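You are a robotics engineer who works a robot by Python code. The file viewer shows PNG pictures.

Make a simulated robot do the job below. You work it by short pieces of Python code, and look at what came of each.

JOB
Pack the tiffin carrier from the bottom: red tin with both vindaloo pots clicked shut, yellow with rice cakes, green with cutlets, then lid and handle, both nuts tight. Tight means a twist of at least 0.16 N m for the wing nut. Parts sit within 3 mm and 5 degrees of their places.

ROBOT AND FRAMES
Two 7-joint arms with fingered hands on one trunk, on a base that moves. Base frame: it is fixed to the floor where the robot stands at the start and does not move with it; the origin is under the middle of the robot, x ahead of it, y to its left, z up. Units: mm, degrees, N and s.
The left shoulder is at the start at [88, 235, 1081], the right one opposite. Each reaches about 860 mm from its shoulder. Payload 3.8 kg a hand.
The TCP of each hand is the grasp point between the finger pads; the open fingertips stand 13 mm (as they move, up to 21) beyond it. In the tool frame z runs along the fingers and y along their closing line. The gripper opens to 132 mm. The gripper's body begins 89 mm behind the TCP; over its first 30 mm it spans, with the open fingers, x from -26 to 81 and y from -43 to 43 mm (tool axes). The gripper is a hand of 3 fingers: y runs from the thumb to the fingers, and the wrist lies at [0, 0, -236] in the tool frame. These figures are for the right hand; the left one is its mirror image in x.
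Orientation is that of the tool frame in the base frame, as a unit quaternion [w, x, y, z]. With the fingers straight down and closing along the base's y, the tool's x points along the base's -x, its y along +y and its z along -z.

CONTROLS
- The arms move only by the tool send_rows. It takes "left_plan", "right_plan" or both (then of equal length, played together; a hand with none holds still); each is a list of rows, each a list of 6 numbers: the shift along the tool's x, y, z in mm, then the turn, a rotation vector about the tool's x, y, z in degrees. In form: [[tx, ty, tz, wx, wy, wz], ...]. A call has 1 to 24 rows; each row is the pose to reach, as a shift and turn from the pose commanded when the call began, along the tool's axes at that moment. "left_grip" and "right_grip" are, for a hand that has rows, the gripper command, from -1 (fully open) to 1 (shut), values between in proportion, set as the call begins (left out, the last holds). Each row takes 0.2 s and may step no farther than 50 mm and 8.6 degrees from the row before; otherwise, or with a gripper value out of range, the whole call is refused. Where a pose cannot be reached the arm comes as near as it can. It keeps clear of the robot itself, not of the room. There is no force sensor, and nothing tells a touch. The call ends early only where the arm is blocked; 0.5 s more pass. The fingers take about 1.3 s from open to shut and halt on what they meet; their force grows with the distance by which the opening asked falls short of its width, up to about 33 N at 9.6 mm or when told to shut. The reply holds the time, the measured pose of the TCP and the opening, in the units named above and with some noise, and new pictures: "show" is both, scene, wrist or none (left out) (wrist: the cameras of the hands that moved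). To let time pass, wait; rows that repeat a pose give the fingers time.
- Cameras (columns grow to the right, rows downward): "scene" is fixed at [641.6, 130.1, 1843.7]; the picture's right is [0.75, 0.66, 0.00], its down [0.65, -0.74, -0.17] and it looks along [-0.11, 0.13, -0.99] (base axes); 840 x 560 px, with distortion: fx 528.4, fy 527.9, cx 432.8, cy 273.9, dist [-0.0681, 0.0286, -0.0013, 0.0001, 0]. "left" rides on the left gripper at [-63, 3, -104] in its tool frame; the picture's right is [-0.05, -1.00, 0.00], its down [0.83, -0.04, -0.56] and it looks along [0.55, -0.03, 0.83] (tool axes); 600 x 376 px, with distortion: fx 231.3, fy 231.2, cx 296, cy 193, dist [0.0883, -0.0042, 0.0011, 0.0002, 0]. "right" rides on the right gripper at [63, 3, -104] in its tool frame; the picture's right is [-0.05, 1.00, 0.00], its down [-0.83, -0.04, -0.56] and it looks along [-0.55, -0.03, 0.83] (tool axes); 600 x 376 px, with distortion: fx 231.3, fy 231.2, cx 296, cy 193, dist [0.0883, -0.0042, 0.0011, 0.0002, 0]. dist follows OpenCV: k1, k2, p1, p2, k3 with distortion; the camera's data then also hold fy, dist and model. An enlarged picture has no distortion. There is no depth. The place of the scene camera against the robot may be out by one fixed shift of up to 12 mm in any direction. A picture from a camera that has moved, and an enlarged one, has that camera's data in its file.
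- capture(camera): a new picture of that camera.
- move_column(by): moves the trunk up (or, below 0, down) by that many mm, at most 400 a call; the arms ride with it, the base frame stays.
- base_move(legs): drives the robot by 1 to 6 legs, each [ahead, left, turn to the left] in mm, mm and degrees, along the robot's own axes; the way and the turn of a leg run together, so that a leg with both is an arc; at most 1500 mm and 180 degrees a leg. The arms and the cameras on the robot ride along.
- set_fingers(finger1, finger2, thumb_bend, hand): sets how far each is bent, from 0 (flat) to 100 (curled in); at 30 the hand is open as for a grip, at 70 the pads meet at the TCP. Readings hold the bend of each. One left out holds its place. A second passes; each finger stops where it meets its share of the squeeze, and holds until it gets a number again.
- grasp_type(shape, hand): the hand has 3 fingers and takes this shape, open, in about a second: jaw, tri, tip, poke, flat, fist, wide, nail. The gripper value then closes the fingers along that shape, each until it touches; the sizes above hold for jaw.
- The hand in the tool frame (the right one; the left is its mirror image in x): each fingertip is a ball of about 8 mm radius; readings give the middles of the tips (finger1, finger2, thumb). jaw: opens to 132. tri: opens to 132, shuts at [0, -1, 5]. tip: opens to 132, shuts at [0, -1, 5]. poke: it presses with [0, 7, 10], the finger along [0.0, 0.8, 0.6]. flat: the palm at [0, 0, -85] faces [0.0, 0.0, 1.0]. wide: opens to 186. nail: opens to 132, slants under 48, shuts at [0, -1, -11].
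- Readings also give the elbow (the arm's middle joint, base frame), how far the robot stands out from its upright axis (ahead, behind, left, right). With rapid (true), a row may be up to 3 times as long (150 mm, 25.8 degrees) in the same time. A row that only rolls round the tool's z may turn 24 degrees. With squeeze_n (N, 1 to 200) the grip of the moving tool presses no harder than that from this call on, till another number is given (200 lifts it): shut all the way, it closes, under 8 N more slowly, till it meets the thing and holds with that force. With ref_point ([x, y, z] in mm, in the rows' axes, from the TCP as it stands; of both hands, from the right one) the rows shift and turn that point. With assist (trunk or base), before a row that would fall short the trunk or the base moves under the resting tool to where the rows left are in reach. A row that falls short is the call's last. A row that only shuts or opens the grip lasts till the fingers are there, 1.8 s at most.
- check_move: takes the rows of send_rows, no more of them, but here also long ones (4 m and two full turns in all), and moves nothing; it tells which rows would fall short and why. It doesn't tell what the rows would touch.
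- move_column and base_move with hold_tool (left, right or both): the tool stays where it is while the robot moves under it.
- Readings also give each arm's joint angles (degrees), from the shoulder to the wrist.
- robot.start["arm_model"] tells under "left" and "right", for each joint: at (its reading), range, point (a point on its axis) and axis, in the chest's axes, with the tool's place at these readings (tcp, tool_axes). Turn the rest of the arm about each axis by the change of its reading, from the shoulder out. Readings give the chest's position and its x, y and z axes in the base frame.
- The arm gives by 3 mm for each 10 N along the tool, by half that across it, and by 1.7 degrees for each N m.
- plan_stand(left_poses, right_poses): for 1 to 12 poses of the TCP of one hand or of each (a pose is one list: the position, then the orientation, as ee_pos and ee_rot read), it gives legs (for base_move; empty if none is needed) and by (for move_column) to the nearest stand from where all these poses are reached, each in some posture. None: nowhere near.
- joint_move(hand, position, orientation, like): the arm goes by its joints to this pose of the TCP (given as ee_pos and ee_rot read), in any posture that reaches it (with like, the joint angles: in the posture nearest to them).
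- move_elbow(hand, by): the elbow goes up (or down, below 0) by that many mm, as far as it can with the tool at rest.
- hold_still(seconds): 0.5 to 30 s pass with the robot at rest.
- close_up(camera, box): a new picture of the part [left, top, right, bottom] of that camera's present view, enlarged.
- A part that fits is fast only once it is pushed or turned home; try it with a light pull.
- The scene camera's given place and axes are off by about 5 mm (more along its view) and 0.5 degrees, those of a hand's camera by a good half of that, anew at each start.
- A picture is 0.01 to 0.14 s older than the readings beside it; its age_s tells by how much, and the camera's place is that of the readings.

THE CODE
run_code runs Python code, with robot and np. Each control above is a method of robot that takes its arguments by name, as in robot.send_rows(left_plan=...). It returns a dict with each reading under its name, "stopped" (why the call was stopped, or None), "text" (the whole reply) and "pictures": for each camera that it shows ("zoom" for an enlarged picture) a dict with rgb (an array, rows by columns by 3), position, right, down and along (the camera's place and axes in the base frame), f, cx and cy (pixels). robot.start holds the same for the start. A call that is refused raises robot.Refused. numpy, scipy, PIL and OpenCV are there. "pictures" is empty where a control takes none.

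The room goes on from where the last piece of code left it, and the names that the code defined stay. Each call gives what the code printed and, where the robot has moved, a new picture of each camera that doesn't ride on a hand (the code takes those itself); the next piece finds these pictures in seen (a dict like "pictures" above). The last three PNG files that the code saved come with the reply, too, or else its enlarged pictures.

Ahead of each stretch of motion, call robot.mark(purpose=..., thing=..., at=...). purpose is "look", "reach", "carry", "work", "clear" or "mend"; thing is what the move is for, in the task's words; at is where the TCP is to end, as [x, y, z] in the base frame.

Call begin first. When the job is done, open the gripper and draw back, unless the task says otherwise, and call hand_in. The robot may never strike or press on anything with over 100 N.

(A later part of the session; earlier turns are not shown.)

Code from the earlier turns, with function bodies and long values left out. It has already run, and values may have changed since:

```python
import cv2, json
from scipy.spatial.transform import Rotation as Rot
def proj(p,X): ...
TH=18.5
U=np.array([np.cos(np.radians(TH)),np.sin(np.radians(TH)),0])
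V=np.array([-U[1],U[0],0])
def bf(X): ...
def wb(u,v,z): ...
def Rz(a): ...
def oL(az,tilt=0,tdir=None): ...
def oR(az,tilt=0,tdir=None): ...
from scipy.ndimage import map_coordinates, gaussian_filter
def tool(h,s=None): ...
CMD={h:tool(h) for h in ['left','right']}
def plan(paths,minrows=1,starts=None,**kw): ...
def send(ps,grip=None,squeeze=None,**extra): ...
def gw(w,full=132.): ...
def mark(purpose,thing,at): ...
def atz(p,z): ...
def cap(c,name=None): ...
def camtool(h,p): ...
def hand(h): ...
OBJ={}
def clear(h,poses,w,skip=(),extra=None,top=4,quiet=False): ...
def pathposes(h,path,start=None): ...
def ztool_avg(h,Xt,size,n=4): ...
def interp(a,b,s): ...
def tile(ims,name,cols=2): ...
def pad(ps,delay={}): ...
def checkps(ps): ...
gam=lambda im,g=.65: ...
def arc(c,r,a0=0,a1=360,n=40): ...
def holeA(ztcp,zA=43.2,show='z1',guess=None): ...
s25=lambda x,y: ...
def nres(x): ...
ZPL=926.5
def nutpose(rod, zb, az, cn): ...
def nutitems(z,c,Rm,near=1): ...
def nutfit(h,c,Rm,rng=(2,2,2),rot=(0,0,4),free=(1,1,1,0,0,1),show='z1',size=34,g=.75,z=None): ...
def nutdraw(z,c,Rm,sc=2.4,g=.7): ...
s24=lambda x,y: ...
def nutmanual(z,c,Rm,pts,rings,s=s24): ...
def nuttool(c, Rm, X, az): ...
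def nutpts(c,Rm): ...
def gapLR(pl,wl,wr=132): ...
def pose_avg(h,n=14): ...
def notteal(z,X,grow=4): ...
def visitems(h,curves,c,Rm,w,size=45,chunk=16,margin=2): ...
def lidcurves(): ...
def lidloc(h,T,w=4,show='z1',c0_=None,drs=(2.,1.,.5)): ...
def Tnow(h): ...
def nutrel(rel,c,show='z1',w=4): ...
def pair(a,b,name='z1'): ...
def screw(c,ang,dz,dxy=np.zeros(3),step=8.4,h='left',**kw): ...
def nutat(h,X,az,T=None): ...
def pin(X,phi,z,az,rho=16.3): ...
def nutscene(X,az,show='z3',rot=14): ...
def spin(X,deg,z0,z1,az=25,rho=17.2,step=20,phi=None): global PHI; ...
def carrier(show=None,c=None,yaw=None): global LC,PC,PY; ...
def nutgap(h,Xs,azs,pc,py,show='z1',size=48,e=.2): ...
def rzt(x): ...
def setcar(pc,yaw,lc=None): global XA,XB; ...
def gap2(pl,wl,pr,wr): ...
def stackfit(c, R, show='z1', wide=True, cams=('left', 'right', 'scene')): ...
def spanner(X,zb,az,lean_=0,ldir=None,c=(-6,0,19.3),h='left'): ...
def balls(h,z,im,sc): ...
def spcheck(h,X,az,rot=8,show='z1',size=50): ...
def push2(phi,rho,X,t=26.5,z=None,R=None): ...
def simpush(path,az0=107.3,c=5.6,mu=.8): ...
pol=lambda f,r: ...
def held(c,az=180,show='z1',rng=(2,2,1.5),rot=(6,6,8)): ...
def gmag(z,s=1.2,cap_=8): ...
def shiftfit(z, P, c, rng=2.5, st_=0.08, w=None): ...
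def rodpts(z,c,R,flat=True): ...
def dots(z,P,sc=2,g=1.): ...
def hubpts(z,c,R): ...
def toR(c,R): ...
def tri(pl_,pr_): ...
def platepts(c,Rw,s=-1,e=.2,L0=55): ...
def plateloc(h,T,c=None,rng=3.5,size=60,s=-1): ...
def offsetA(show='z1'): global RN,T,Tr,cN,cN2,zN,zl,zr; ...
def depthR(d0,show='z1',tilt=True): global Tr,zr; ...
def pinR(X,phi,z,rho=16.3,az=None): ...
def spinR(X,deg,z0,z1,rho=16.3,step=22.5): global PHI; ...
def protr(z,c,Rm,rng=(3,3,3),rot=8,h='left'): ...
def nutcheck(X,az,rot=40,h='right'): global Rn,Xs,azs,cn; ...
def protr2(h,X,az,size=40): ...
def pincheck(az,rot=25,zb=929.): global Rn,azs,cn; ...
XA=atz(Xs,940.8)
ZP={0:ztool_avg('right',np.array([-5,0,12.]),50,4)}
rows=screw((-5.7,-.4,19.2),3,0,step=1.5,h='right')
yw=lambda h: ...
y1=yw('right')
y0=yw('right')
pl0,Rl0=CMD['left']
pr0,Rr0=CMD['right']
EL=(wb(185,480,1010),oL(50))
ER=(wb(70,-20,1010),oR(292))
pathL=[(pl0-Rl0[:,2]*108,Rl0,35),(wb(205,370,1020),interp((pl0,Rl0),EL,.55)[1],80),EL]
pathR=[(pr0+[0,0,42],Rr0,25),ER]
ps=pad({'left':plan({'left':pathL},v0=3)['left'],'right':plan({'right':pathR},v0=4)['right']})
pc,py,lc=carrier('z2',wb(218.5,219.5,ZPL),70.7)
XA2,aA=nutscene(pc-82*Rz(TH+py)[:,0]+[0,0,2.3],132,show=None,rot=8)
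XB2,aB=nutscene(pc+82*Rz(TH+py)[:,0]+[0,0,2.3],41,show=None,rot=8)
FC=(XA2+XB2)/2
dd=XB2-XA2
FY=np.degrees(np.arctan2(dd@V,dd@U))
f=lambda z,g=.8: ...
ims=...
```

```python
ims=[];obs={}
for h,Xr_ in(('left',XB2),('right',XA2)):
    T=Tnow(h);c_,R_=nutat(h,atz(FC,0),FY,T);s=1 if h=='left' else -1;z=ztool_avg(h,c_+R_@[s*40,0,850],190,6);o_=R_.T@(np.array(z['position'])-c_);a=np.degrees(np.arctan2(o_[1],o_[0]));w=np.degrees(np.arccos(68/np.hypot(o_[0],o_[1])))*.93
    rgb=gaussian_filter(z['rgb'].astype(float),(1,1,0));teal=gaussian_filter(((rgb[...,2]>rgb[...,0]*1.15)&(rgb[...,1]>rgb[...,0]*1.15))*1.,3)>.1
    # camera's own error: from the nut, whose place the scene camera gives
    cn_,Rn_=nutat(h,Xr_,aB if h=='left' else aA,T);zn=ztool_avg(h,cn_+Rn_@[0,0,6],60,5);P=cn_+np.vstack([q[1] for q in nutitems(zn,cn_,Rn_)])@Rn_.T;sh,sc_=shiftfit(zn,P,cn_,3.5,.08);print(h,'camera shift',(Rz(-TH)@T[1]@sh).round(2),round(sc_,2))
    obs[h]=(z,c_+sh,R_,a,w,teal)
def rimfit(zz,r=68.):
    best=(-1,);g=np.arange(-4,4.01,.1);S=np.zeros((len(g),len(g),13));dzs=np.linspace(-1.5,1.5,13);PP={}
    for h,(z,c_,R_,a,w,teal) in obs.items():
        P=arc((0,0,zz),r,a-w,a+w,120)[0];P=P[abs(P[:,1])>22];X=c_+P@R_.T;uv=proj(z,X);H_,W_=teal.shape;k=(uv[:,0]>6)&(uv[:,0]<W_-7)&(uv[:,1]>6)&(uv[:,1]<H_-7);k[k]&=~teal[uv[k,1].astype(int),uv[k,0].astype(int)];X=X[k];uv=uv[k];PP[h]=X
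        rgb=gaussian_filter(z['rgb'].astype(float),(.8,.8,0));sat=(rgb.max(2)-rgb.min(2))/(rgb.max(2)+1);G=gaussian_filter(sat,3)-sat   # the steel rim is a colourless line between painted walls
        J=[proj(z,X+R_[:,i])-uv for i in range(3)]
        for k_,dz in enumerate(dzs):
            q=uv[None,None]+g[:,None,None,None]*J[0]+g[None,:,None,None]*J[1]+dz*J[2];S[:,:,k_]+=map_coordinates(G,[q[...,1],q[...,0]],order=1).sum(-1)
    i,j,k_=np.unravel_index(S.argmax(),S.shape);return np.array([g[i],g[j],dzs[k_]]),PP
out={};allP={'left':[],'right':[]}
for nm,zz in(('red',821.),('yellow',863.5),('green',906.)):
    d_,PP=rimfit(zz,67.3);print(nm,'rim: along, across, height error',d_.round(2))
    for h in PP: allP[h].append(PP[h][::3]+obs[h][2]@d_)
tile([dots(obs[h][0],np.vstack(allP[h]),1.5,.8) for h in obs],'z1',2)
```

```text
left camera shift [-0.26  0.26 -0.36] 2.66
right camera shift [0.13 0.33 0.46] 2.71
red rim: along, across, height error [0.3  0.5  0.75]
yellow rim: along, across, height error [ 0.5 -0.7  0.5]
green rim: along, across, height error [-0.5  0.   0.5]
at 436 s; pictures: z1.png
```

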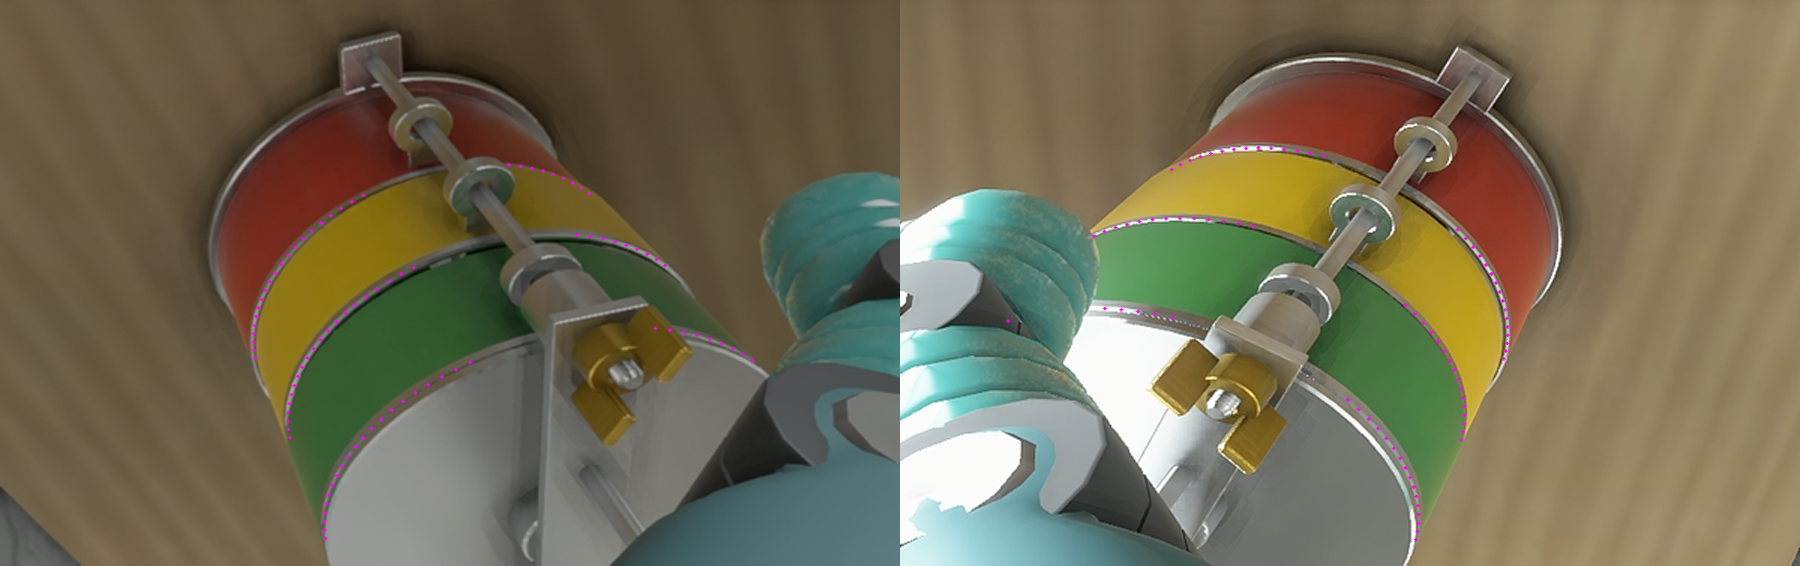

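Request:
hand_in()

```text
Handed in.
```

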